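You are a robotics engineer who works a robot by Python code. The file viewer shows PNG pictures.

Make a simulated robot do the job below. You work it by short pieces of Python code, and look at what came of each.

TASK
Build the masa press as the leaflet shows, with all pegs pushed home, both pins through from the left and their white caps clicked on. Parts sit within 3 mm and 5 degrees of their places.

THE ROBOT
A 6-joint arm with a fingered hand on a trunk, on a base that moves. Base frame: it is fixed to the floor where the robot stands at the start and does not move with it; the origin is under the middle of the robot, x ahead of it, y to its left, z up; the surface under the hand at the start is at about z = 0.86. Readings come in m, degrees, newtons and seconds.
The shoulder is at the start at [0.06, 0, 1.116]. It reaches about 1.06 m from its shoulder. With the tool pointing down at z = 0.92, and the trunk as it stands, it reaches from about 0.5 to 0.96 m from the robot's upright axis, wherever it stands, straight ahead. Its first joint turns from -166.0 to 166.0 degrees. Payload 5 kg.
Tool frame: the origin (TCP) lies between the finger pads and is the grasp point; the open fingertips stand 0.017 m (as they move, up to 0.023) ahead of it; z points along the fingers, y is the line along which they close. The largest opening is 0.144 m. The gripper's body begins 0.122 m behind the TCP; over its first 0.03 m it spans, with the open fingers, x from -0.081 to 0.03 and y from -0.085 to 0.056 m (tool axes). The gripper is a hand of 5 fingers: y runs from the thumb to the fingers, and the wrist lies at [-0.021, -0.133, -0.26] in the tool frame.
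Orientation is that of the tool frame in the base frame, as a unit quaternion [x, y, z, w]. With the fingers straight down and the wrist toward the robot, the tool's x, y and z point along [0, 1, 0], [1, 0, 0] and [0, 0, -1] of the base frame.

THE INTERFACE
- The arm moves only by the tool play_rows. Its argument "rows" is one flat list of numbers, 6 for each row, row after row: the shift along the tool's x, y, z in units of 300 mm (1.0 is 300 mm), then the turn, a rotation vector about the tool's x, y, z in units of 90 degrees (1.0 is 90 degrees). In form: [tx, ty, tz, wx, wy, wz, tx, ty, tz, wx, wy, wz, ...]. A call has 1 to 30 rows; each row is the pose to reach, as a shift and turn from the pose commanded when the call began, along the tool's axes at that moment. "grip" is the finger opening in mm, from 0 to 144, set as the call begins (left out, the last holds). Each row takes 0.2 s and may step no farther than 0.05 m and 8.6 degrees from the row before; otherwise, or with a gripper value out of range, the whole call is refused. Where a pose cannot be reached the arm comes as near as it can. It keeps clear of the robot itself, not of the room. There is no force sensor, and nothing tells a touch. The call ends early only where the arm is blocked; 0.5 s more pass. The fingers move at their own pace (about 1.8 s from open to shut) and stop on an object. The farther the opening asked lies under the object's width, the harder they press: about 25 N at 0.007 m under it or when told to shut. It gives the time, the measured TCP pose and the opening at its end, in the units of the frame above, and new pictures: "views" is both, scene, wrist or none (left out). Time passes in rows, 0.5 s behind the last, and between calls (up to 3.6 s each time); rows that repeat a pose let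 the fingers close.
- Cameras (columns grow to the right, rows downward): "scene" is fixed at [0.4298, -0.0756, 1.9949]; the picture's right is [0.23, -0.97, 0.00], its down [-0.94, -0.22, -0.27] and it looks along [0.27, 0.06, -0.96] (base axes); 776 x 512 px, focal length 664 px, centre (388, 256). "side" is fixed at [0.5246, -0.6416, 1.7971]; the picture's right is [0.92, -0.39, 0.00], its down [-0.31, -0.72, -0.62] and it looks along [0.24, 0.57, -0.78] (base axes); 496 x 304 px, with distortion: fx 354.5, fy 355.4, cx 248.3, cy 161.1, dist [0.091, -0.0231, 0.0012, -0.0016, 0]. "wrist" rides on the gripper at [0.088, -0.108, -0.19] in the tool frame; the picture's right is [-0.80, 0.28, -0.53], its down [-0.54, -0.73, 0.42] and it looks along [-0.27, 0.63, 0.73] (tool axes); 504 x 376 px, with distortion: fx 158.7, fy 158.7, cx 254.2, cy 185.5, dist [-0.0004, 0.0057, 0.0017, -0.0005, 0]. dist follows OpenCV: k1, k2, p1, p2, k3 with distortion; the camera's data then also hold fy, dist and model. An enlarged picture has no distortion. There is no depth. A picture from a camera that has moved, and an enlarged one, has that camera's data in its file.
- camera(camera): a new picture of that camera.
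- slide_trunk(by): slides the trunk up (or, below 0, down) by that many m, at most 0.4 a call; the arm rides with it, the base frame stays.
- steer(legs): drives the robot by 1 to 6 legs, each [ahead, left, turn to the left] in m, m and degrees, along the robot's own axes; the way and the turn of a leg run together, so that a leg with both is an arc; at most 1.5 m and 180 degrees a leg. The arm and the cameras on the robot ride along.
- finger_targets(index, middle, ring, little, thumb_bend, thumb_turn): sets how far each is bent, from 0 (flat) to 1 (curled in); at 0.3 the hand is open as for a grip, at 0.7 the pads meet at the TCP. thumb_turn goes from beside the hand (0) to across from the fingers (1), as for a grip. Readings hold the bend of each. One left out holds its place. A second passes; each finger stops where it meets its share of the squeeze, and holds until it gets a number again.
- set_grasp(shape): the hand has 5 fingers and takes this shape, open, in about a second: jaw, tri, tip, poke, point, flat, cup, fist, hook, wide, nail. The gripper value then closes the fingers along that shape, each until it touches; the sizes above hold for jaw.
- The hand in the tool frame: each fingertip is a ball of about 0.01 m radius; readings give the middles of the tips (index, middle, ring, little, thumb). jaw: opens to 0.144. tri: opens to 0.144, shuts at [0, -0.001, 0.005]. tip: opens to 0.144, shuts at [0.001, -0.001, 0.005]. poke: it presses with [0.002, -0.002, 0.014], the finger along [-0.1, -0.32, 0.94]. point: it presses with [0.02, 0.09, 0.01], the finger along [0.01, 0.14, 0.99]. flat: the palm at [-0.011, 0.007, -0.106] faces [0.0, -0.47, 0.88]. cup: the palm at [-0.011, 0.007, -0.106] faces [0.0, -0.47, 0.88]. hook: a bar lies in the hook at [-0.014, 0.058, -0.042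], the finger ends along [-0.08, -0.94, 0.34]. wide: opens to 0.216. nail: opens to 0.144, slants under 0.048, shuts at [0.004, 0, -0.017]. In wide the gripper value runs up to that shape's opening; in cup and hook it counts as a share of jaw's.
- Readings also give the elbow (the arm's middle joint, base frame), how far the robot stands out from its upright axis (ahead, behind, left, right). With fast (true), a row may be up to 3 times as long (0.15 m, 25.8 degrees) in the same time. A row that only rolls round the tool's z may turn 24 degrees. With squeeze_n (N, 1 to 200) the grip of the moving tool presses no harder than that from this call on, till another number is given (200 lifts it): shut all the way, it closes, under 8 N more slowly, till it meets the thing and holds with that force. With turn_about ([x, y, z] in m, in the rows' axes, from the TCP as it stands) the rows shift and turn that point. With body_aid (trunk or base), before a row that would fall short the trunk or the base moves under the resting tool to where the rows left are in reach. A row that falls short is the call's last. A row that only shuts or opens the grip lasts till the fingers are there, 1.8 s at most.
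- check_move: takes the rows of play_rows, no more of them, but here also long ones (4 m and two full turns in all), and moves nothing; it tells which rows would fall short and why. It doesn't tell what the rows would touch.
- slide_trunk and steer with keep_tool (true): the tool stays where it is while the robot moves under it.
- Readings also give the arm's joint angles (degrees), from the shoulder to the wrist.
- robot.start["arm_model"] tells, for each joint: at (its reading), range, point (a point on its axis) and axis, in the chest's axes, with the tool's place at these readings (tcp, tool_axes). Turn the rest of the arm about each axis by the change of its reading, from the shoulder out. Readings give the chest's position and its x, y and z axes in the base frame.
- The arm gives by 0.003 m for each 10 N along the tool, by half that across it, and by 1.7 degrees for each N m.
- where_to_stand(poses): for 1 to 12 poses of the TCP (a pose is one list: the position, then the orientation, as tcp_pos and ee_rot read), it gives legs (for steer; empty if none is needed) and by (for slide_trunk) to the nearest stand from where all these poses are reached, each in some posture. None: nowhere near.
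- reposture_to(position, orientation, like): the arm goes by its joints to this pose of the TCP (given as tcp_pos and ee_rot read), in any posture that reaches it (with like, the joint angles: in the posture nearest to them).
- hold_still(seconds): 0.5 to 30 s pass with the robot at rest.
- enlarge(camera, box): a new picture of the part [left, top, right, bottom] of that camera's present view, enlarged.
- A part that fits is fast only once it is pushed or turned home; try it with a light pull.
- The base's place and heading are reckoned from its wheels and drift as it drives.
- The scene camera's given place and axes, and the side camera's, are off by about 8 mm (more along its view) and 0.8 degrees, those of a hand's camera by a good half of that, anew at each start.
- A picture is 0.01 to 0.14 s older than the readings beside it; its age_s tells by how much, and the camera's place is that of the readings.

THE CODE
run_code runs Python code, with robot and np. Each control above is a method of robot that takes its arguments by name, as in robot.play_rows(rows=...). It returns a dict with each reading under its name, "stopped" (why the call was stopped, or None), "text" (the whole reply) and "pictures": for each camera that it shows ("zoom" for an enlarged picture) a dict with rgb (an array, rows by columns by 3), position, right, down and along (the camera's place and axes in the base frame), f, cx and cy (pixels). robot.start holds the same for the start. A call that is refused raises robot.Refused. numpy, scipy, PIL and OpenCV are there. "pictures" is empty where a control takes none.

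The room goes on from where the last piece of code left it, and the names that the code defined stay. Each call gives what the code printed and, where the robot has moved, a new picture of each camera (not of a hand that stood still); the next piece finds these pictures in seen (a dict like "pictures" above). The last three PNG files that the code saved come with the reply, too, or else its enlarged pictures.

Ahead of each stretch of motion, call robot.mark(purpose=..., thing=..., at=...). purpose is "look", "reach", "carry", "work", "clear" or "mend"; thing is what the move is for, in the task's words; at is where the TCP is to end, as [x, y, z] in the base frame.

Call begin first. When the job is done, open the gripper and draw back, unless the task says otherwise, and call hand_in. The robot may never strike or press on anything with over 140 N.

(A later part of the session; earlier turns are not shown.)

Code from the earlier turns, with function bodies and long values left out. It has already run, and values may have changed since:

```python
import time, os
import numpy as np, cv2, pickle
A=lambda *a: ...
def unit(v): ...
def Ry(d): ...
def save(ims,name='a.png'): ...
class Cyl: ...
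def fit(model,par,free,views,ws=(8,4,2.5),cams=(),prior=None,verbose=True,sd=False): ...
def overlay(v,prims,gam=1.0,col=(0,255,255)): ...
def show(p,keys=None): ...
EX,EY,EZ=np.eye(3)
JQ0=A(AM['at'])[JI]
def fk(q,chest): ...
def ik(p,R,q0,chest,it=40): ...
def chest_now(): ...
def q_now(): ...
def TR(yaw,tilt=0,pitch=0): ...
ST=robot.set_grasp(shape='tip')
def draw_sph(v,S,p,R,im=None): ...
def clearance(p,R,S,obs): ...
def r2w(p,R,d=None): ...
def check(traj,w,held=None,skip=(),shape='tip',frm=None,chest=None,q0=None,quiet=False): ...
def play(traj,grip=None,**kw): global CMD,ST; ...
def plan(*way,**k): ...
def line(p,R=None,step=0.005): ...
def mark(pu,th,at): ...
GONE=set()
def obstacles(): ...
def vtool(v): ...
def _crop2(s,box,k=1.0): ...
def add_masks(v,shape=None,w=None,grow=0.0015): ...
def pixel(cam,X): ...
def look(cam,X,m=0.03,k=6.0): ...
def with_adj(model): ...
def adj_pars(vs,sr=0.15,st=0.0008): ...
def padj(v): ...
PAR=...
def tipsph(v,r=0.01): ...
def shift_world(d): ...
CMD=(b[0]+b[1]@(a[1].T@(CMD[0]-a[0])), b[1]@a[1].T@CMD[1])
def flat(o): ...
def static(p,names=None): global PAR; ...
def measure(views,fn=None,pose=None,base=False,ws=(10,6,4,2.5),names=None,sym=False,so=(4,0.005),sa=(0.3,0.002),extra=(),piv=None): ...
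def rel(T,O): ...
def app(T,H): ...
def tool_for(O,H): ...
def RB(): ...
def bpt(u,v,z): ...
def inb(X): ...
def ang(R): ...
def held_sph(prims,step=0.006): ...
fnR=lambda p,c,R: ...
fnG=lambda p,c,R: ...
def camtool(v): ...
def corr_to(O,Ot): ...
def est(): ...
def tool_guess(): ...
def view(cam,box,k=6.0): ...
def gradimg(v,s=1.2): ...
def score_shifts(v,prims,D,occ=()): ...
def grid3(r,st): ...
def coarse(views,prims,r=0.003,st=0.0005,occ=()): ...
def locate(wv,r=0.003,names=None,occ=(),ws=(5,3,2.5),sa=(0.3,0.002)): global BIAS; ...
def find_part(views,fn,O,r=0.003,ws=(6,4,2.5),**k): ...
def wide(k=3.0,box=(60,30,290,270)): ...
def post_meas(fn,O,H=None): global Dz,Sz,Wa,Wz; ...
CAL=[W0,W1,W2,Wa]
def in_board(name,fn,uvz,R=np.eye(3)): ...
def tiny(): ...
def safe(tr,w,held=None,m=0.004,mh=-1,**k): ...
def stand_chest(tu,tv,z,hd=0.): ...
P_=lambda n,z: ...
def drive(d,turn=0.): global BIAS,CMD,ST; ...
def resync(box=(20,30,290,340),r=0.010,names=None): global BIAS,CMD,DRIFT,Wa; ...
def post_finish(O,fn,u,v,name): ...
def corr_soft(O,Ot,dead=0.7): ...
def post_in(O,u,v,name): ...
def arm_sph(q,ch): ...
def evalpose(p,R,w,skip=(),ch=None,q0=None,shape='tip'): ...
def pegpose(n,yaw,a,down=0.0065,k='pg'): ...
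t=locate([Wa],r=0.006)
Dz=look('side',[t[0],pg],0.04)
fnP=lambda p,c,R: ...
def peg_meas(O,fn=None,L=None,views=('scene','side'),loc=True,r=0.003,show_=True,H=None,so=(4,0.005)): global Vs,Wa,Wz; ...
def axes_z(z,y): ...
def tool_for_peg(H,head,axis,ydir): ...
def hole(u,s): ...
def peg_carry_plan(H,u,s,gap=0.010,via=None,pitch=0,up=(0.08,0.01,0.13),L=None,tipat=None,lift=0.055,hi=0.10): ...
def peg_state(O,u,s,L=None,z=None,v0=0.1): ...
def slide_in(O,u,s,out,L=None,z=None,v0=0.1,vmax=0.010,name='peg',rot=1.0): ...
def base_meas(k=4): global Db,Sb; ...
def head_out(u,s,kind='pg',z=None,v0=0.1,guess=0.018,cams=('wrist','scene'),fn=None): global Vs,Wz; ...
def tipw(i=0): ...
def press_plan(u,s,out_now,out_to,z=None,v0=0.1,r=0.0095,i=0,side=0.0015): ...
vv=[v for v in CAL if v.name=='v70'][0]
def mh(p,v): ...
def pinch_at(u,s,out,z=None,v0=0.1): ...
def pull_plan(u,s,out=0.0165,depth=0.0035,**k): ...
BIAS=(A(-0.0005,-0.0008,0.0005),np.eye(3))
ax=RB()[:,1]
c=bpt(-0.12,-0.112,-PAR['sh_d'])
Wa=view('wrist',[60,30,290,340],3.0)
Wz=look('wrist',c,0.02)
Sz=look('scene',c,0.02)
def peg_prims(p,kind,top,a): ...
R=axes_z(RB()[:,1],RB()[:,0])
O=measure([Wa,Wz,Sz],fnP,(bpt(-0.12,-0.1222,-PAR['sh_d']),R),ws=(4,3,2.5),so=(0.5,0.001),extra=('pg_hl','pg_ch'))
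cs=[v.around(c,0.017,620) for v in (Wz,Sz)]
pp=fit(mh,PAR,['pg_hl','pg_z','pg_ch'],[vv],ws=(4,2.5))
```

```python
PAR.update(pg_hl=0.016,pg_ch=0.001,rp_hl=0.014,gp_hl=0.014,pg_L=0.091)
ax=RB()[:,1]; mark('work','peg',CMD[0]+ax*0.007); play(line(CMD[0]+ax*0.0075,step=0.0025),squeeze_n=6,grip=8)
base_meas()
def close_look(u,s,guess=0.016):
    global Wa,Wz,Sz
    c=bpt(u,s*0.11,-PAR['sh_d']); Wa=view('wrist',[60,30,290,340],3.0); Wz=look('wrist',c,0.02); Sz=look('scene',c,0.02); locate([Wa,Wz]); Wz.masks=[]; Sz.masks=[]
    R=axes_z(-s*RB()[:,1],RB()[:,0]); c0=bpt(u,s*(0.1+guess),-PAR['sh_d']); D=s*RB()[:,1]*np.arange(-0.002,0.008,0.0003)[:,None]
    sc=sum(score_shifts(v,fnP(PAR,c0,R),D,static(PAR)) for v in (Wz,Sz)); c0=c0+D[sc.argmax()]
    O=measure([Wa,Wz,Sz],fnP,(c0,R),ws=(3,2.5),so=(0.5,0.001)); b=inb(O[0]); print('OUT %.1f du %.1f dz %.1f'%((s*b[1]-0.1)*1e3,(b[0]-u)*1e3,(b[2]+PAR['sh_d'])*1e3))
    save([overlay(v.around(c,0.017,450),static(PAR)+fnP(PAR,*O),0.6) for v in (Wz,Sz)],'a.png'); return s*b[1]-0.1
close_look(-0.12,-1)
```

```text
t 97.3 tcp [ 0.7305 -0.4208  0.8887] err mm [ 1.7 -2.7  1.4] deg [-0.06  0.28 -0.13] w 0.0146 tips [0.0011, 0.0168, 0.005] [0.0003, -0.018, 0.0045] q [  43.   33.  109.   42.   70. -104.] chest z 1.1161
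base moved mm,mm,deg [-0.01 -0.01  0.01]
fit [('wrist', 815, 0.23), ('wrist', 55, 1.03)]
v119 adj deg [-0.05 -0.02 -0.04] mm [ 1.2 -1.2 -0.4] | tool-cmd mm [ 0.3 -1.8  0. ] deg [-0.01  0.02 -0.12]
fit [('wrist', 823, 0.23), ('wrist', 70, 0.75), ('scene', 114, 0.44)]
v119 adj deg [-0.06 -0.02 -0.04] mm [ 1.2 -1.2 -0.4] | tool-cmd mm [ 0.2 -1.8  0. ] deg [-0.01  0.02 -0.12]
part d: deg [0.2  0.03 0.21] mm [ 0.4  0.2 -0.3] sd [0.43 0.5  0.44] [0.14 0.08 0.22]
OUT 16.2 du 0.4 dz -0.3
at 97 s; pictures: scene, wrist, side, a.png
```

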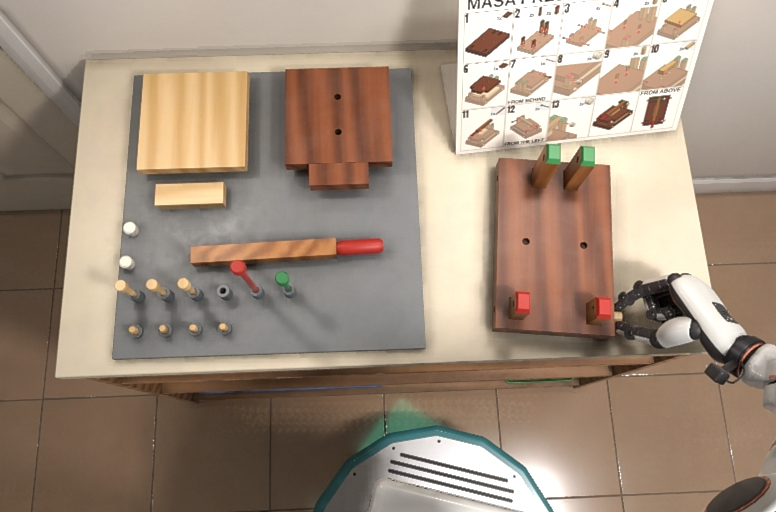

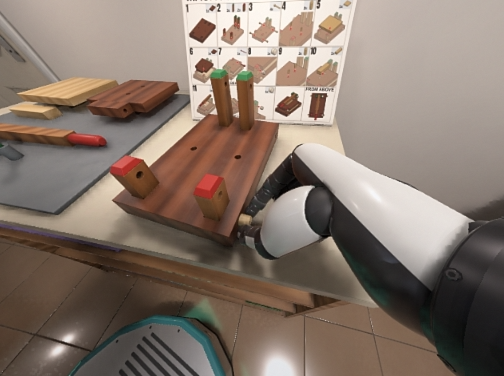

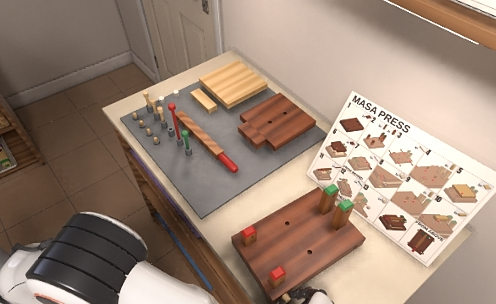

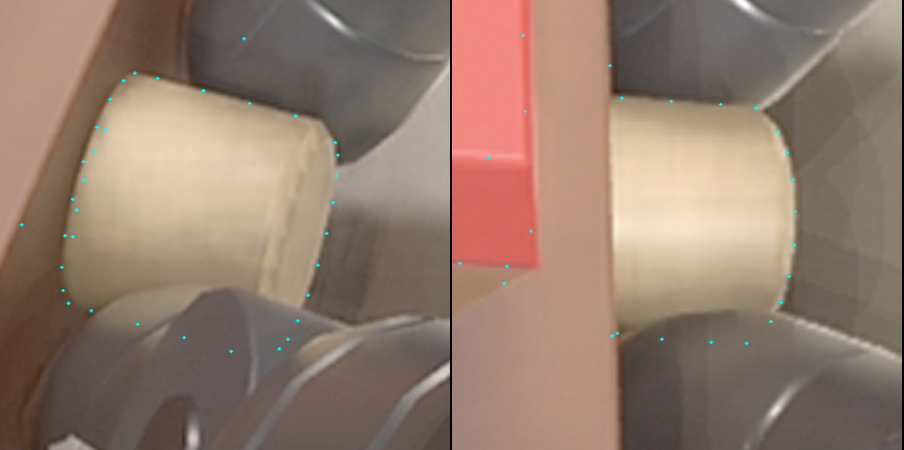

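```python
def peg_in_board(name,u,s): in_board(name,fnP,[u,s*0.116,-0.0153],axes_z(-s*EY,EX))
peg_in_board('pegRn',-0.12,-1)
def peg_fetch(n,yaw,a,via,down=0.0042,k='pg',back=None,w=34,name='peg',skip=(),hi=0.13):
    global BIAS,Wa
    pg,Rg=pegpose(n,yaw,a,down,k)
    tr=plan(*(back+via+[(pg+[0.01,0,hi],Rg),(pg+[0,0,0.022],Rg)]),vmax=0.048,blend=0.025); safe(tr,w/1000,m=0.0015,skip=skip)
    mark('reach',name,pg); play(tr,grip=w,squeeze_n=200); BIAS=(np.zeros(3),np.eye(3))
    Wa=view('wrist',[60,30,290,340],3.0); t=locate([Wa],r=0.005); CAL.append(Wa)
    return pg,Rg
def peg_grasp(n,pg,Rg,sq=12,k='pg',fn=None):
    global Wz,Vs
    fn=fn or fnP
    tr=plan((pg-BIAS[0],Rg),vmax=0.012); play(tr); play([CMD],grip=8,squeeze_n=sq); GONE.add(n)
    O0=(A(PAR[n+'_x'],PAR[n+'_y'],PAR[k+'_z']),axes_z(-EZ,Rg[:,1])); pts=[O0[0],O0[0]-[0,0,0.06]]
    Wa=view('wrist',[60,30,290,340],3.0); Wz=look('wrist',pts,0.018); Vs=[look(c,pts,0.025) for c in('scene','side')]; locate([Wa,Wz])
    O=measure([Wa,Wz]+Vs,fn,O0,ws=(6,4,3,2.5),piv=O0[0],so=(1.5,0.002)); H=rel(vtool(Wz),O)
    print('axis',H[1][:,2],'tips below the top mm',[round(float((A(ST['fingertips'][i])-H[0])@H[1][:,2])*1000,1) for i in(0,4)],'off axis',[round(float((A(ST['fingertips'][i])-H[0])@H[1][:,0])*1000,1) for i in(0,4)])
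    save([overlay(v.around(O[0]-[0,0,0.02],0.04,380),fn(PAR,*O),0.7) for v in [Wz]+Vs],'a.png'); return O,H
mark('clear','peg',CMD[0]-ax*0.025); play([CMD],grip=28,squeeze_n=200)
pg,Rg=peg_fetch('p2',32,55,[([0.74,-0.1,1.12],TR(18,15))],back=[(CMD[0]-ax*0.025+[0,0,0.005],CMD[1]),(CMD[0]-ax*0.02+[0,0,0.14],CMD[1])])
O,H=peg_grasp('p2',pg,Rg)
```

```text
t 98.8 tcp [ 0.7289 -0.4193  0.8881] err mm [ 0.1 -1.2  0.8] deg [-0.06  0.28 -0.13] w 0.0285 tips [0.0, 0.0268, 0.0061] [0.0002, -0.0258, 0.004] q [  43.   33.  109.   42.   70. -104.] chest z 1.1161
rows 26 | hand [('base', 4, 0), ('pegRn', 7, 0), ('table', 15, 0), ('p2', 15, 25)] | held [] | ik bad [] | q end [-81.  59.  52. -95. 104.  13.] max dq [12. 10. 14. 23. 10. 24.] min|q5| 37.0
t 105.3 tcp [0.5886 0.3512 0.9804] err mm [ 0.5  1.4 -1.8] deg [-0.06  0.14 -0.09] w 0.0338 tips [-0.0001, 0.0268, 0.0049] [0.0005, -0.0275, 0.0038] q [-81.  58.  54. -95. 103.  13.] chest z 1.1156
fit [('wrist', 1425, 0.31)]
v122 adj deg [-0.16  0.15 -0.17] mm [ 0.6  4.7 -0.1] | tool-cmd mm [ 0.6  4.7 -0.1] deg [-0.16  0.15 -0.17]
t 106.3 tcp [0.5878 0.3439 0.9594] err mm [ 0.3 -1.2 -0.9] deg [-0.06  0.14 -0.09] w 0.0338 tips [-0.0001, 0.0268, 0.0049] [0.0005, -0.0275, 0.0038] q [-81.  59.  56. -94. 102.  17.] chest z 1.1156
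t 107.6 tcp [0.5878 0.3441 0.9595] err mm [ 0.3 -1.  -0.8] deg [-0.06  0.14 -0.09] w 0.0122 tips [0.0007, 0.0166, 0.0062] [0.0005, -0.0171, 0.0039] q [-81.  59.  56. -94. 102.  17.] chest z 1.1156
fit [('wrist', 1290, 0.31), ('wrist', 283, 0.33)]
v123 adj deg [-0.12 -0.01 -0.09] mm [0.8 4.3 1. ] | tool-cmd mm [1.  3.3 0.2] deg [-0.17  0.13 -0.18]
fit [('wrist', 1318, 0.31), ('wrist', 312, 0.32), ('scene', 291, 0.26), ('side', 507, 0.26)]
v123 adj deg [-0.12 -0.01 -0.09] mm [0.8 4.3 1. ] | tool-cmd mm [1.  3.3 0.2] deg [-0.17  0.13 -0.18]
part d: deg [-0.75  0.4   0.  ] mm [ 0.   0.9 -0. ] sd [0.17 0.18 1.5 ] [0.11 0.11 0.08]
axis [ 0.8156 -0.0093  0.5786] tips below the top mm [5.0, 3.8] off axis [-2.8, -0.9]
at 108 s; pictures: scene, wrist, side, a.png
```

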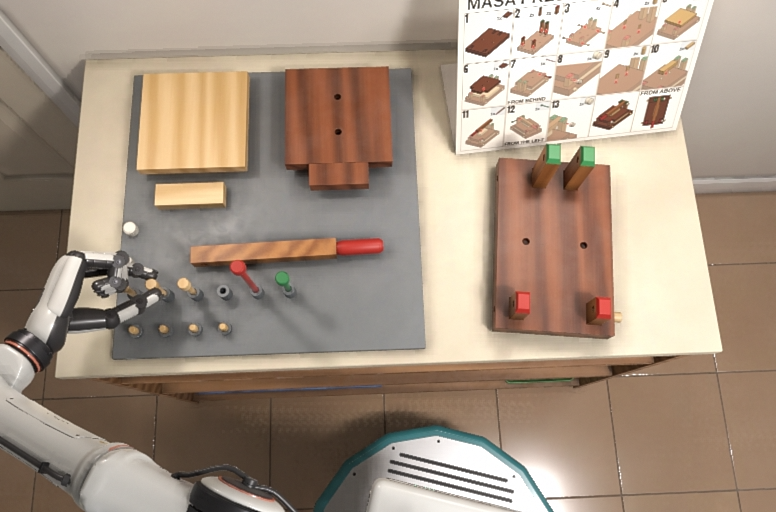

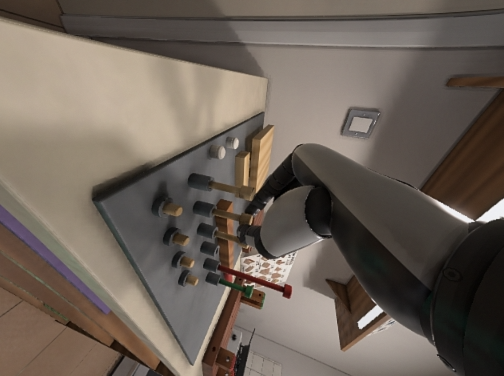

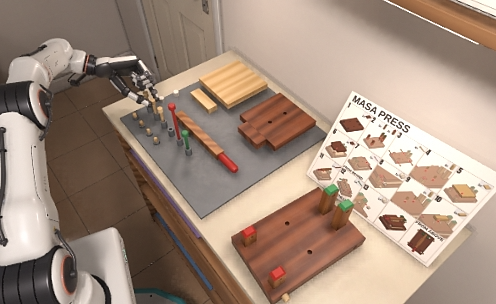

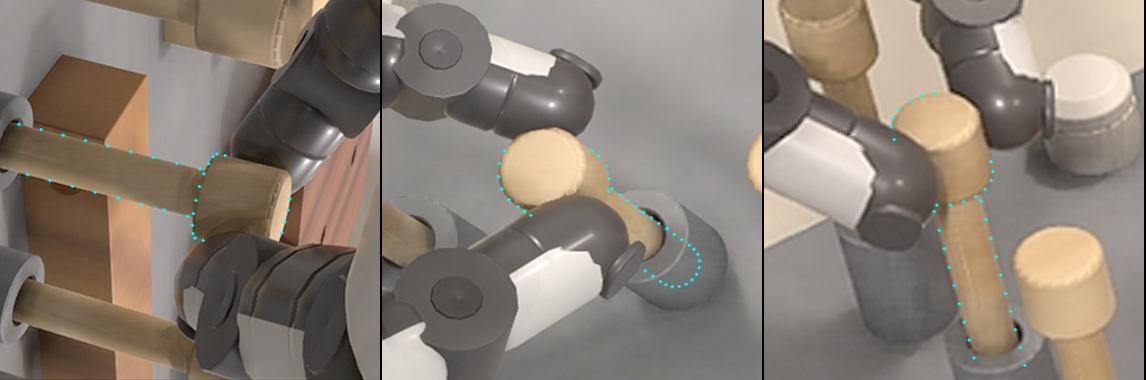

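```python
tr,T=peg_carry_plan(H,0.12,-1,via=[(A(0.74,0.05,1.10),TR(20,22)),(A(0.84,-0.30,1.08),TR(12,-15))],up=(0.06,-0.02,0.12),hi=0.09)
r=safe(tr,0.018,held_sph(fnP(PAR,*H)),skip=('holders',),mh=0.002); print(r[3]['rpin'],r[3]['postGR'])
mark('carry','peg',T[0]); play(tr); BIAS=(A(0,-0.001,0),np.eye(3))
O,H=peg_meas(app(est(),H),H=H); peg_state(O,0.12,-1); CAL.append(Wa)
```

```text
rows 28 | hand [('table', 13, 27), ('p1', 15, 0), ('p3', 27, 0), ('rpin', 35, 6)] | held [('mat', 4, 0), ('base', 10, 27), ('table', 14, 0), ('p3', 25, 3)] | ik bad [] | q end [ 32.  66.  49.  33.  78. -75.] max dq [ 9. 11. 15. 18.  8. 19.] min|q5| 35.0
(0.04080333729257579, 7) (0.024966963984684863, 21)
t 113.7 tcp [ 0.9788 -0.4685  0.8859] err mm [ 1.2 -3.8 -0.5] deg [ 0.14  0.2  -0.19] w 0.013 tips [0.0007, 0.0166, 0.0062] [0.0011, -0.0172, 0.004] q [ 33.  66.  49.  32.  78. -75.] chest z 1.116
fit [('wrist', 223, 0.45), ('wrist', 33, 0.27)]
v127 adj deg [ 0.09  0.01 -0.17] mm [ 0.1 -2.9  0.1] | tool-cmd mm [ 0.1 -3.9  0.1] deg [ 0.09  0.01 -0.17]
coarse (np.float64(-1.5), 0, array([ 0.0007, -0.    ,  0.0007]))
fit [('wrist', 277, 0.39), ('wrist', 86, 0.26), ('scene', 123, 0.33), ('side', 84, 0.17)]
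v127 adj deg [ 0.08  0.01 -0.15] mm [ 0.2 -2.9  0.1] | tool-cmd mm [ 0.2 -3.9  0.1] deg [ 0.08  0.01 -0.15]
part d: deg [1.59 0.28 0.52] mm [ 0.1  0.4 -0.7] sd [0.67 3.94 0.12] [0.23 0.06 0.22]
in tool: head [-1.7  1.   1.1] axis [ 0.8167 -0.0181  0.5768] a 54.8
tip du,gap,dz mm [-0.1 13.6  0.5] | head du,out,dz [  0.5 104.6   0.2] | axis deg u,z [-0.3  0.2]
at 114 s; pictures: scene, wrist, side, a.png
```

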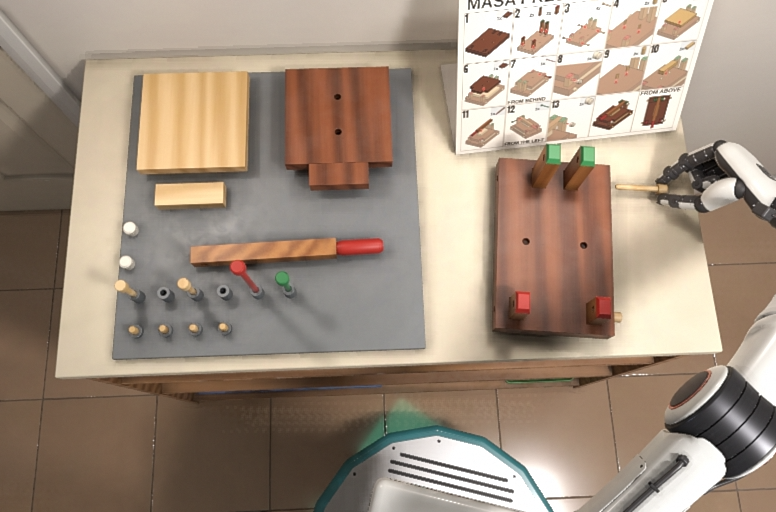

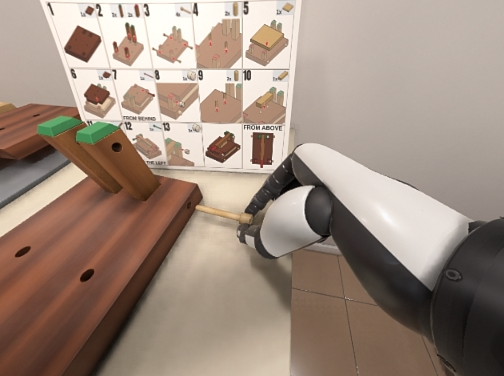

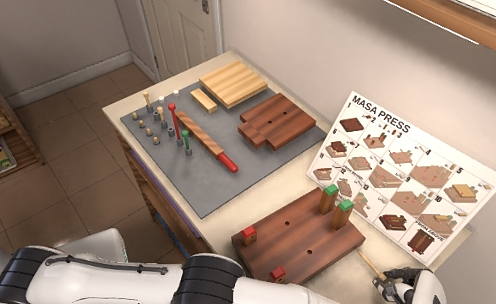

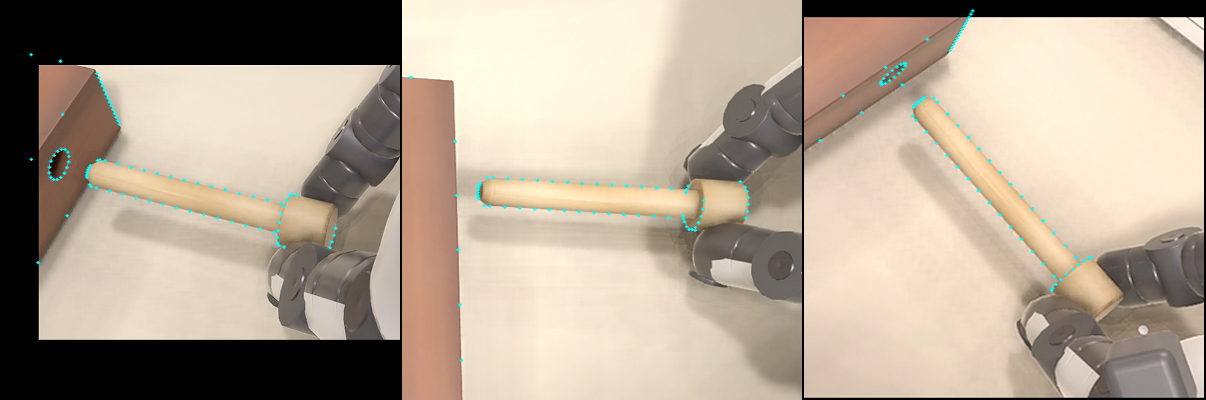

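```python
slide_in(O,0.12,-1,0.0158); base_meas(); close_look(0.12,-1)
```

```text
t 116.6 tcp [ 0.9642 -0.3814  0.885 ] err mm [ 0.7 -4.4 -0.9] deg [-0.04  0.16 -0.11] w 0.0124 tips [0.0007, 0.0166, 0.0062] [0.0002, -0.0165, 0.0042] q [ 27.  55.  70.  42.  66. -78.] chest z 1.1161
base moved mm,mm,deg [-0.01  0.01  0.  ]
fit [('wrist', 288, 0.39), ('wrist', 29, 0.33)]
v133 adj deg [-0.11 -0.01 -0.03] mm [ 0.9 -0.4 -0.2] | tool-cmd mm [ 1.  -4.2 -0.1] deg [-0.02 -0.   -0.2 ]
fit [('wrist', 297, 0.38), ('wrist', 55, 0.22), ('scene', 127, 0.73)]
v133 adj deg [-0.12 -0.02 -0.01] mm [ 0.9 -0.3 -0.1] | tool-cmd mm [ 1.1 -4.2 -0.1] deg [-0.03 -0.01 -0.18]
part d: deg [-0.03 -0.    0.22] mm [ 0.8  0.2 -0.4] sd [0.41 0.5  0.43] [0.17 0.08 0.26]
OUT 16.6 du 0.8 dz -0.4
at 117 s; pictures: scene, wrist, side, a.png
```

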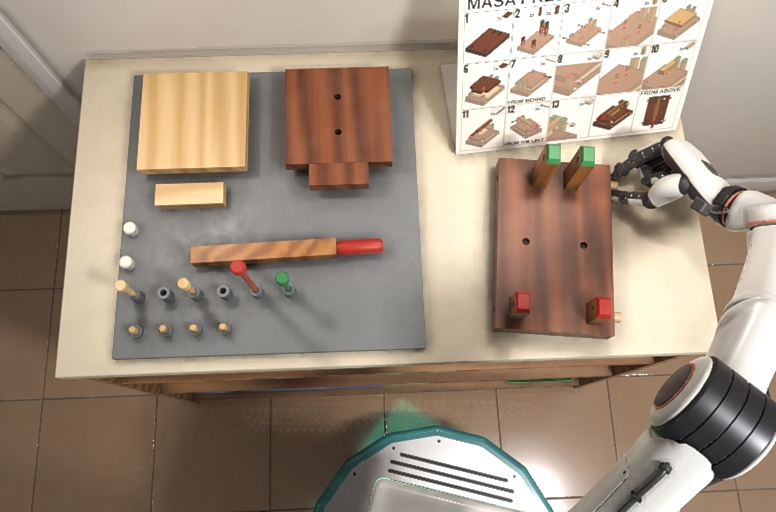

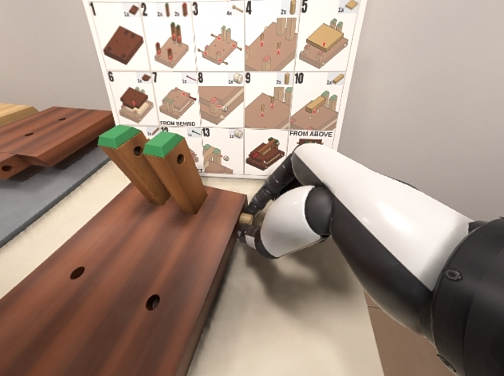

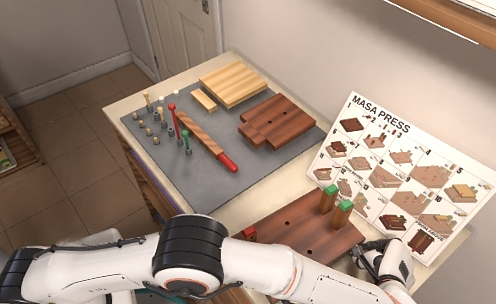

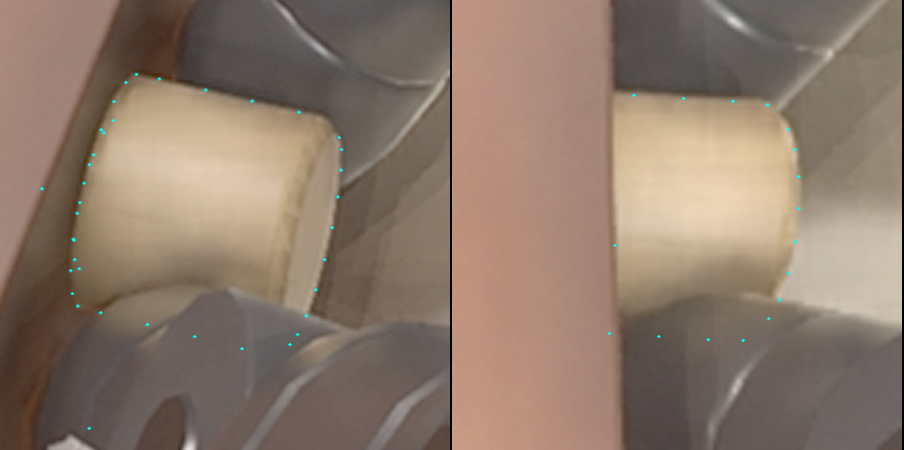

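```python
ax=RB()[:,1]; play(line(CMD[0]+ax*0.0018)); close_look(0.12,-1); peg_in_board('pegRf',0.12,-1)
for n in ('p3','p1'):
  for a in (-45,-55):
    for yaw in (-85,-75,-65,-55,-45):
        p_,R_=pegpose(n,yaw,a,0.004); print(n,a,yaw,evalpose(p_,R_,0.034,skip=(n,)))
```

```text
t 117.1 tcp [ 0.9642 -0.3812  0.8851] err mm [ 1.  -5.9 -0.8] deg [-0.37  0.16 -0.19] w 0.0124 tips [0.0007, 0.0166, 0.0062] [0.0002, -0.0165, 0.0042] q [ 27.  54.  70.  42.  66. -78.] chest z 1.116
fit [('wrist', 288, 0.41), ('wrist', 31, 0.41)]
v136 adj deg [-0.08 -0.02 -0.09] mm [ 0.1 -1.7  0.1] | tool-cmd mm [ 1.1 -5.9 -0. ] deg [-0.1  -0.03 -0.29]
fit [('wrist', 298, 0.38), ('wrist', 55, 0.2), ('scene', 127, 0.73)]
v136 adj deg [-0.09 -0.03 -0.08] mm [ 0.2 -1.6  0.1] | tool-cmd mm [ 1.2 -5.9  0. ] deg [-0.11 -0.04 -0.28]
part d: deg [-0.03 -0.01  0.21] mm [ 0.7  0.3 -0.5] sd [0.41 0.5  0.43] [0.17 0.08 0.26]
OUT 16.6 du 0.8 dz -0.5
p3 -45 -85 [-79  54  65 -85 118 150] ok hand p1 43 arm p1 185
p3 -45 -75 [-80  47  78 -83 104 156] ok hand rpin 41 arm p1 198
p3 -45 -65 [-80  41  89 -83  92 161] ok hand rpin 33 arm p1 211
p3 -45 -55 [-80  35  98 -86  81 164] ok hand rpin 27 arm rpin 225
p3 -45 -45 [-78  30 107 -90  70 168] ok hand rpin 24 arm rpin 210
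p3 -55 -85 [-81  56  68 -92 119 159] ok hand d3 38 arm table 182
p3 -55 -75 [-82  49  81 -90 105 167] ok hand d3 39 arm table 191
p3 -55 -65 [-82  42  92 -92  93 172] FAIL 0.007 hand rpin 35 arm table 199
p3 -55 -55 [-82  37 102 -95  82 172] FAIL 0.038 hand rpin 27 arm table 205
p3 -55 -45 [ -80   32  111 -102   72  172] FAIL 0.070 hand rpin 23 arm table 207
p1 -45 -85 [-83  73  29 -96 137 130] FAIL 0.008 hand p3 48 arm table 215
p1 -45 -75 [-83  65  45 -91 121 138] ok hand p3 43 arm table 219
p1 -45 -65 [-84  55  62 -86 104 147] ok hand p3 39 arm table 224
p1 -45 -55 [-84  48  76 -85  90 153] ok hand p3 36 arm table 229
p1 -45 -45 [-83  42  86 -86  77 158] ok hand p3 35 arm table 231
p1 -55 -85 [ -84   85   12 -116  149  120] FAIL 0.029 hand d1 38 arm table 185
p1 -55 -75 [-85  65  49 -97 120 149] ok hand d1 39 arm table 191
p1 -55 -65 [-86  56  67 -93 103 160] ok hand p3 37 arm table 199
p1 -55 -55 [-85  49  80 -93  90 167] ok hand p3 32 arm table 205
p1 -55 -45 [-84  43  91 -97  78 172] FAIL 0.011 hand p3 30 arm table 207
at 117 s; pictures: scene, wrist, side, a.png
```

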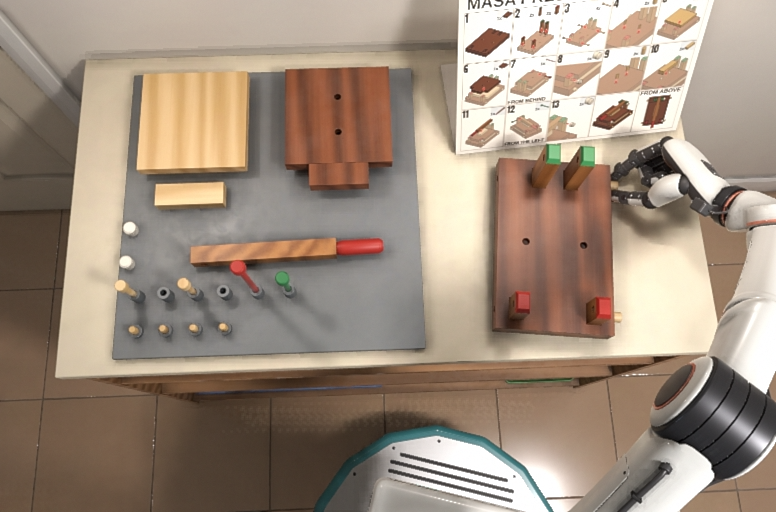

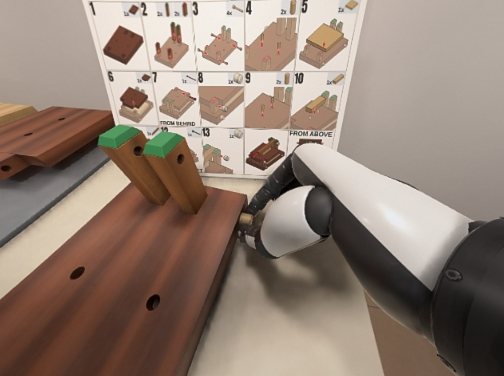

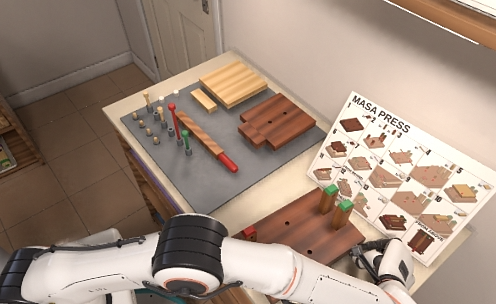

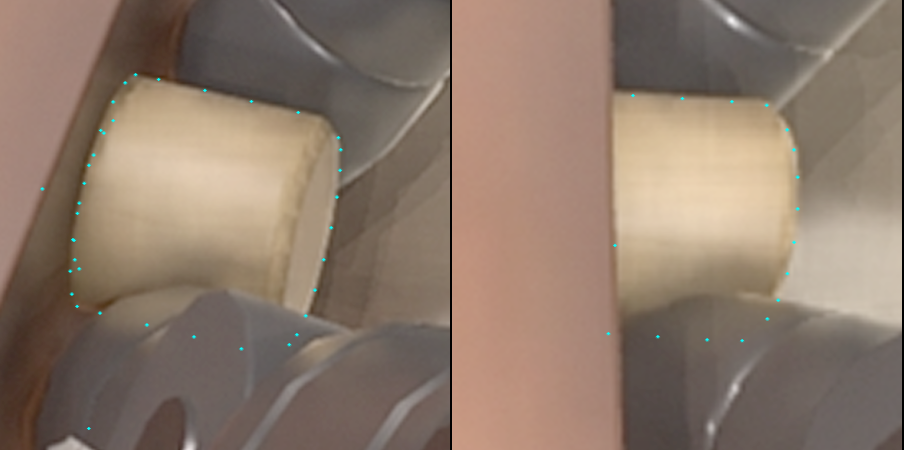

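```python
mark('clear','peg',CMD[0]-ax*0.025); play([(CMD[0]-ax*0.0015,CMD[1])],grip=28,squeeze_n=200); play([CMD])
pg,Rg=peg_fetch('p3',-72,-48,[([0.86,-0.25,1.10],TR(-10,-35)),([0.70,0.10,1.13],TR(-50,-38))],back=[(CMD[0]-ax*0.025+[0,0,0.005],CMD[1]),(CMD[0]-ax*0.02+[-0.02,0,0.13],CMD[1])],hi=0.15,down=0.004)
Wz=look('wrist',[est()[0],pg],0.035); Dz=look('side',[est()[0],pg],0.04); Sz=look('scene',[est()[0],pg],0.04); t=est()
save([draw_sph(v,tipsph(v)[[0,4]],*t,overlay(v,static(PAR),0.7)) for v in (Wz,Dz,Sz.around(t[0],0.05,376))],'a.png')
```

```text
t 117.8 tcp [ 0.9639 -0.3813  0.8853] err mm [ 0.5 -4.6 -0.6] deg [-0.11  0.08 -0.14] w 0.0146 tips [-0.0004, 0.0169, 0.0064] [-0.0002, -0.0192, 0.0036] q [ 27.  55.  70.  42.  66. -78.] chest z 1.1161
t 118.5 tcp [ 0.9654 -0.3804  0.8867] err mm [ 2.  -3.7  0.8] deg [ 0.   -0.01 -0.08] w 0.0365 tips [0.0002, 0.0282, 0.006] [-0.0011, -0.0269, 0.0043] q [ 27.  55.  70.  42.  66. -78.] chest z 1.116
rows 26 | hand [('base', 1, 0), ('pegRf', 8, 0), ('table', 13, 0), ('p3', 16, 25)] | held [] | ik bad [] | q end [-81.  43.  82. -86. 102. 159.] max dq [11. 10. 12. 44. 13. 55.] min|q5| 13.0
Traceback (most recent call last):
  File "code60", line 3, in <module>
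    pg,Rg=peg_fetch('p3',-72,-48,[([0.86,-0.25,1.10],TR(-10,-35)),([0.70,0.10,1.13],TR(-50,-38))],back=[(CMD[0]-ax*0.025+[0,0,0.005],CMD[1]),(CMD[0]-ax*0.02+[-0.02,0,0.13],CMD[1])],hi=0.15,down=0.004)
          ~~~~~~~~~^^^^^^^^^^^^^^^^^^^^^^^^^^^^^^^^^^^^^^^^^^^^^^^^^^^^^^^^^^^^^^^^^^^^^^^^^^^^^^^^^^^^^^^^^^^^^^^^^^^^^^^^^^^^^^^^^^^^^^^^^^^^^^^^^^^^^^^^^^^^^^^^^^^^^^^^^^^^^^^^^^^^^^^^^^^^^^^^^^^^^
  File "code56", line 7, in peg_fetch
    tr=plan(*(back+via+[(pg+[0.01,0,hi],Rg),(pg+[0,0,0.022],Rg)]),vmax=0.048,blend=0.025); safe(tr,w/1000,m=0.0015,skip=skip)
                                                                                           ~~~~^^^^^^^^^^^^^^^^^^^^^^^^^^^^^^
  File "code31", line 6, in safe
    assert min(d for d,i in r[2].values())>m,'hand'
           ^^^^^^^^^^^^^^^^^^^^^^^^^^^^^^^^^
AssertionError: hand
at 118 s; pictures: scene, wrist, side
```

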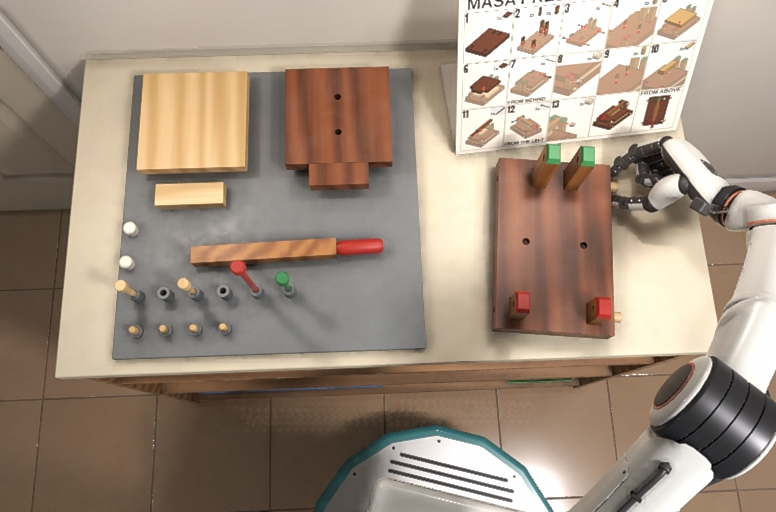

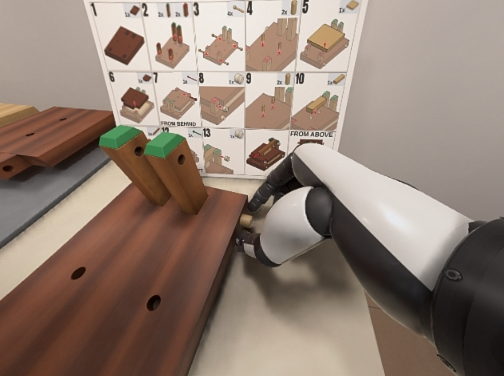

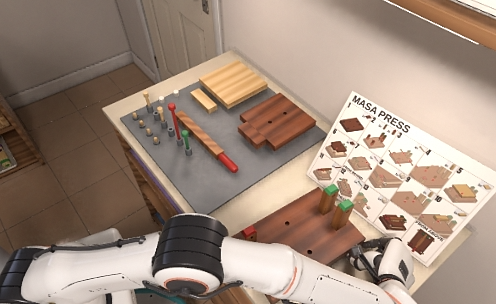

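```python
def safe(tr,w,held=None,m=0.004,mh=-1,**k):
    r=check(tr,w,held,**k)
    assert not r[1],'ik'
    assert all(d>m or (i==0 and d>-0.004) for d,i in r[2].values()),'hand'
    assert held is None or all(d>mh or (i==0 and d>-0.004) for d,i in r[3].values()),'held'
    ch=r2w(*chest_now()); obs=obstacles(); c=min(min(clearance(np.zeros(3),np.eye(3),arm_sph(q,ch),obs).values()) for q in r[0][::2])
    assert c>0.02,'arm %.3f'%c
    return r
def jway(Ta,Tb,n=6,qb=None,zmin=None,qa=None):
    ch=r2w(*chest_now()); qa,e=ik(A(Ta[0]),Ta[1],q_now() if qa is None else qa,ch,150); qb,e2=ik(A(Tb[0]),Tb[1],JQ0 if qb is None else qb,ch,150); assert e<1e-3 and e2<1e-3,(e,e2,qa,qb)
    o=[fk(qa+(qb-qa)*t,ch)[:2] for t in np.linspace(0,1,n+1)]
    if zmin: o=[(A(p[0],p[1],max(p[2],zmin)) if 0<i<n else p,R) for i,(p,R) in enumerate(o)]
    return o
def oway(Ta,Tb,n=6,mid=None,**k):
    """straight (or by mid) for the TCP, with the joint-space path's hand attitude"""
    o=jway(Ta,Tb,n,**k); a,b=A(Ta[0]),A(Tb[0]); m=(a+b)/2 if mid is None else 2*A(mid)-(a+b)/2
    return [((1-t)**2*a+2*t*(1-t)*m+t*t*b,R) for t,(p,R) in zip(np.linspace(0,1,n+1),o)]
def peg_fetch(n,yaw,a,back,down=0.0042,k='pg',w=34,name='peg',skip=(),hi=0.13,mid=None,dry=False):
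    global BIAS,Wa
    pg,Rg=pegpose(n,yaw,a,down,k)
    tr=plan(*(back[:-1]+oway(back[-1],(pg+[0.01,0,hi],Rg),mid=mid)+[(pg+[0,0,0.022],Rg)]),vmax=0.048,blend=0.025); safe(tr,w/1000,m=0.003,skip=skip)
    if dry: return
    mark('reach',name,pg); play(tr,grip=w,squeeze_n=200); BIAS=(np.zeros(3),np.eye(3))
    Wa=view('wrist',[60,30,290,340],3.0); t=locate([Wa],r=0.005); CAL.append(Wa)
    return pg,Rg
back=[(CMD[0]-ax*0.025+[0,0,0.005],CMD[1]),(CMD[0]-ax*0.02+[-0.02,0,0.14],CMD[1])]
pg,Rg=peg_fetch('p3',-72,-48,back,hi=0.15,down=0.004,mid=[0.80,-0.02,1.10])
Wz=look('wrist',[est()[0],pg],0.035); Dz=look('side',[est()[0],pg],0.04); Sz=look('scene',[est()[0],pg],0.04); t=est()
save([draw_sph(v,tipsph(v)[[0,4]],*t,overlay(v,static(PAR),0.7)) for v in (Wz,Dz,Sz.around(t[0],0.05,376))],'a.png')
```

```text
rows 33 | hand [('base', 1, 0), ('pegRf', 8, 0), ('table', 13, 0), ('postGR', 14, 6)] | held [] | ik bad [] | q end [-81.  43.  82. -86. 102. 159.] max dq [ 6.  5.  3.  7.  6. 11.] min|q5| 66.0
t 126.1 tcp [0.6003 0.2959 0.9829] err mm [0.9 0.2 0. ] deg [-0.34  0.06 -0.04] w 0.0343 tips [0.0008, 0.0272, 0.0061] [-0.0002, -0.0282, 0.0043] q [-81.  42.  83. -85. 102. 159.] chest z 1.1163
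fit [('wrist', 1058, 0.24)]
v139 adj deg [-0.34 -0.05 -0.06] mm [0.2 2.1 0.3] | tool-cmd mm [0.2 2.1 0.3] deg [-0.34 -0.05 -0.06]
at 126 s; pictures: scene, wrist, side, a.png
```

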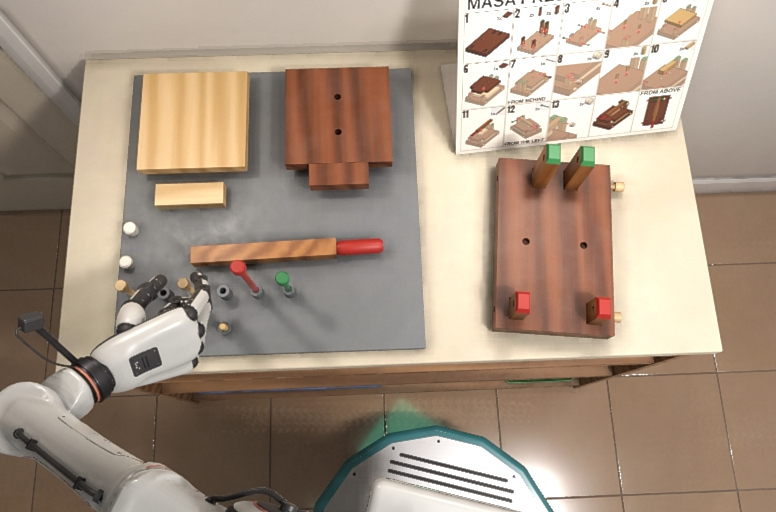

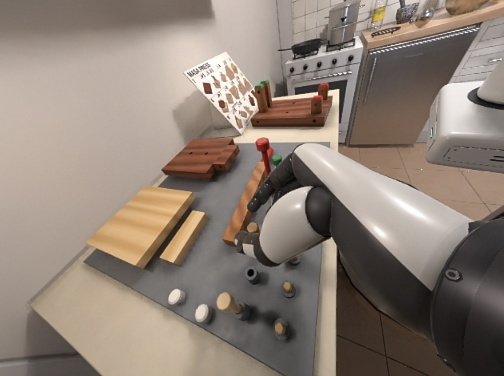

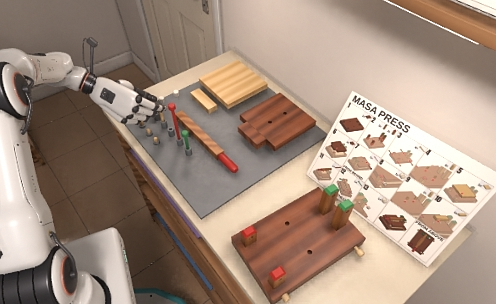

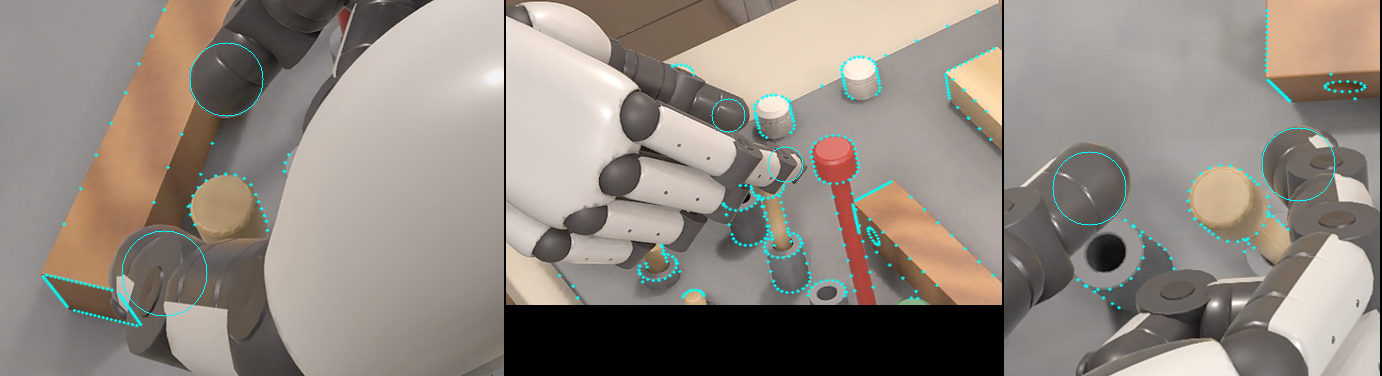

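```python
O,H=peg_grasp('p3',pg,Rg)
def peg_carry_plan(H,u,s,gap=0.010,mid=None,pitch=0,up=(0.08,0.01,0.13),L=None,tipat=None,lift=0.05,hi=0.10):
    ax=-s*RB()[:,1]; yd=RB()@Ry(pitch)@EX; L=L or PAR['pg_L']; tipat=hole(u,s) if tipat is None else tipat
    T=tool_for_peg(H,tipat-ax*(L+gap),ax,yd)
    way=[(CMD[0]+[0,0,lift],CMD[1])]+oway((CMD[0]+A(up),CMD[1]),(T[0]-ax*0.015+[0,0,hi],T[1]),mid=mid)+[(T[0]-ax*0.02,T[1]),T]
    return plan(*way,vmax=0.048,wmax=8.2,blend=0.02),T
tr,T=peg_carry_plan(H,0.12,1,up=(0.03,0.01,0.13),mid=[0.80,0.17,1.09],hi=0.08,gap=0.014)
r=safe(tr,0.018,held_sph(fnP(PAR,*H)),skip=('holders',),mh=0.002); print(r[3]['rpin'],r[2]['dp'],r[2]['leaflet'])
```

```text
t 127.2 tcp [0.6003 0.293  0.9588] err mm [ 1.1 -0.6 -1.8] deg [-0.24  0.07  0.01] w 0.0343 tips [0.0008, 0.0272, 0.0061] [-0.0002, -0.0282, 0.0043] q [-81.  44.  84. -85. 100. 162.] chest z 1.1163
t 128.5 tcp [0.6001 0.293  0.9591] err mm [ 0.9 -0.6 -1.5] deg [-0.13  0.09  0.05] w 0.0149 tips [0.002, 0.0154, 0.0047] [-0.0002, -0.0183, 0.0047] q [-81.  44.  84. -85. 100. 162.] chest z 1.1163
fit [('wrist', 1076, 0.25), ('wrist', 102, 0.42)]
v143 adj deg [-0.02  0.17  0.06] mm [ 0.3  0.6 -1.6] | tool-cmd mm [ 0.4  2.7 -1.3] deg [-0.36  0.12  0.01]
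fit [('wrist', 1085, 0.25), ('wrist', 111, 0.37), ('scene', 277, 0.28), ('side', 429, 0.31)]
v143 adj deg [-0.02  0.17  0.06] mm [ 0.2  0.6 -1.6] | tool-cmd mm [ 0.4  2.7 -1.3] deg [-0.36  0.12  0.01]
part d: deg [-0.29 -0.72 -0.  ] mm [-0.6  0.6 -0.2] sd [0.61 0.25 1.5 ] [0.11 0.14 0.25]
axis [-0.7335  0.0034  0.6797] tips below the top mm [3.8, 5.3] off axis [1.9, 0.4]
rows 23 | hand [('dp', 10, 21), ('table', 13, 22), ('mat', 23, 21), ('rpin', 34, 2)] | held [('mat', 5, 0), ('base', 14, 22), ('table', 15, 0)] | ik bad [] | q end [-34.  44.  89. -90.  59.  47.] max dq [ 3.  3.  4.  2.  5. 10.] min|q5| 59.0
(0.06235146464794701, 6) (0.010234590014330828, 21) (0.03601049249329129, 22)
at 128 s; pictures: scene, wrist, side, a.png
```

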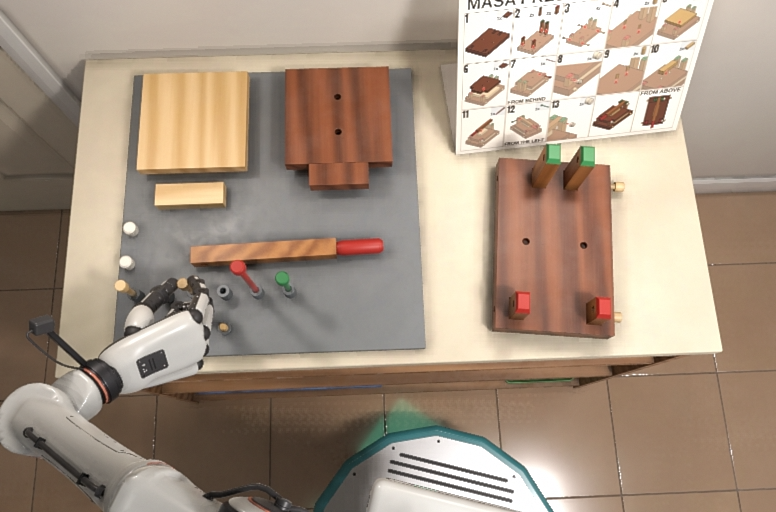

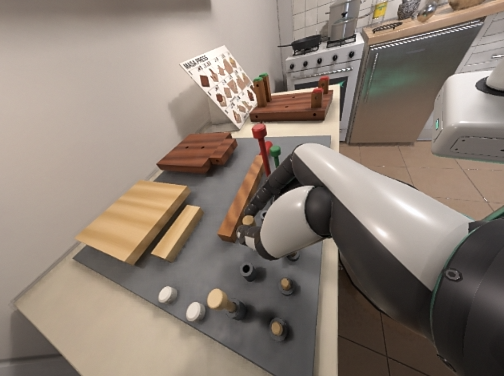

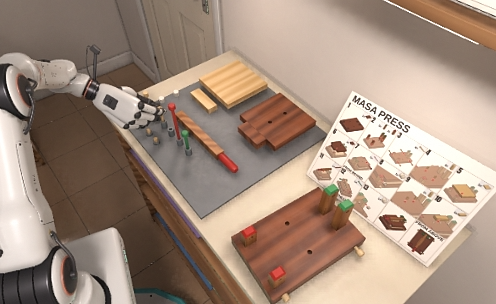

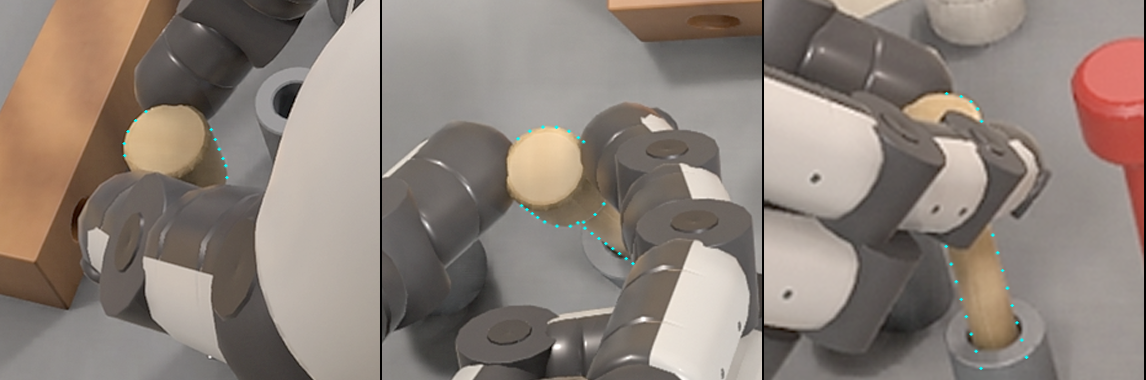

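```python
mark('carry','peg',T[0]); play(tr); BIAS=(A(0,0.0,0),np.eye(3))
O,H=peg_meas(app(est(),H),H=H); peg_state(O,0.12,1); CAL.append(Wa)
```

```text
t 134.1 tcp [ 0.9168 -0.0682  0.8876] err mm [ 2.4 -1.4  0.2] deg [ 0.05  0.18 -0.11] w 0.0148 tips [0.002, 0.0154, 0.0047] [0.0008, -0.0177, 0.0045] q [-34.  44.  90. -90.  59.  47.] chest z 1.1153
fit [('wrist', 130, 0.24), ('wrist', 2, 0.91)]
v147 adj deg [-0.03  0.31 -0.12] mm [ 2.6 -0.2 -0. ] | tool-cmd mm [ 2.6 -0.2 -0. ] deg [-0.03  0.31 -0.12]
coarse (np.float64(-4.5), 3, array([ 0.0007, -0.    , -0.0015]))
fit [('wrist', 142, 0.25), ('wrist', 14, 0.2), ('scene', 98, 0.32), ('side', 134, 0.45)]
v147 adj deg [-0.03  0.31 -0.12] mm [ 2.6 -0.2 -0. ] | tool-cmd mm [ 2.6 -0.2 -0. ] deg [-0.03  0.31 -0.12]
part d: deg [4.15 0.65 2.41] mm [-0.9  0.3  1.2] sd [0.59 3.96 0.27] [0.13 0.06 0.13]
in tool: head [ 4.1 -1.   0.7] axis [-0.7372 -0.0065  0.6756] a -47.5
tip du,gap,dz mm [ 1.4 13.9  0.1] | head du,out,dz [  2.5 104.9  -0.4] | axis deg u,z [-0.7  0.3]
at 134 s; pictures: scene, wrist, side, a.png
```

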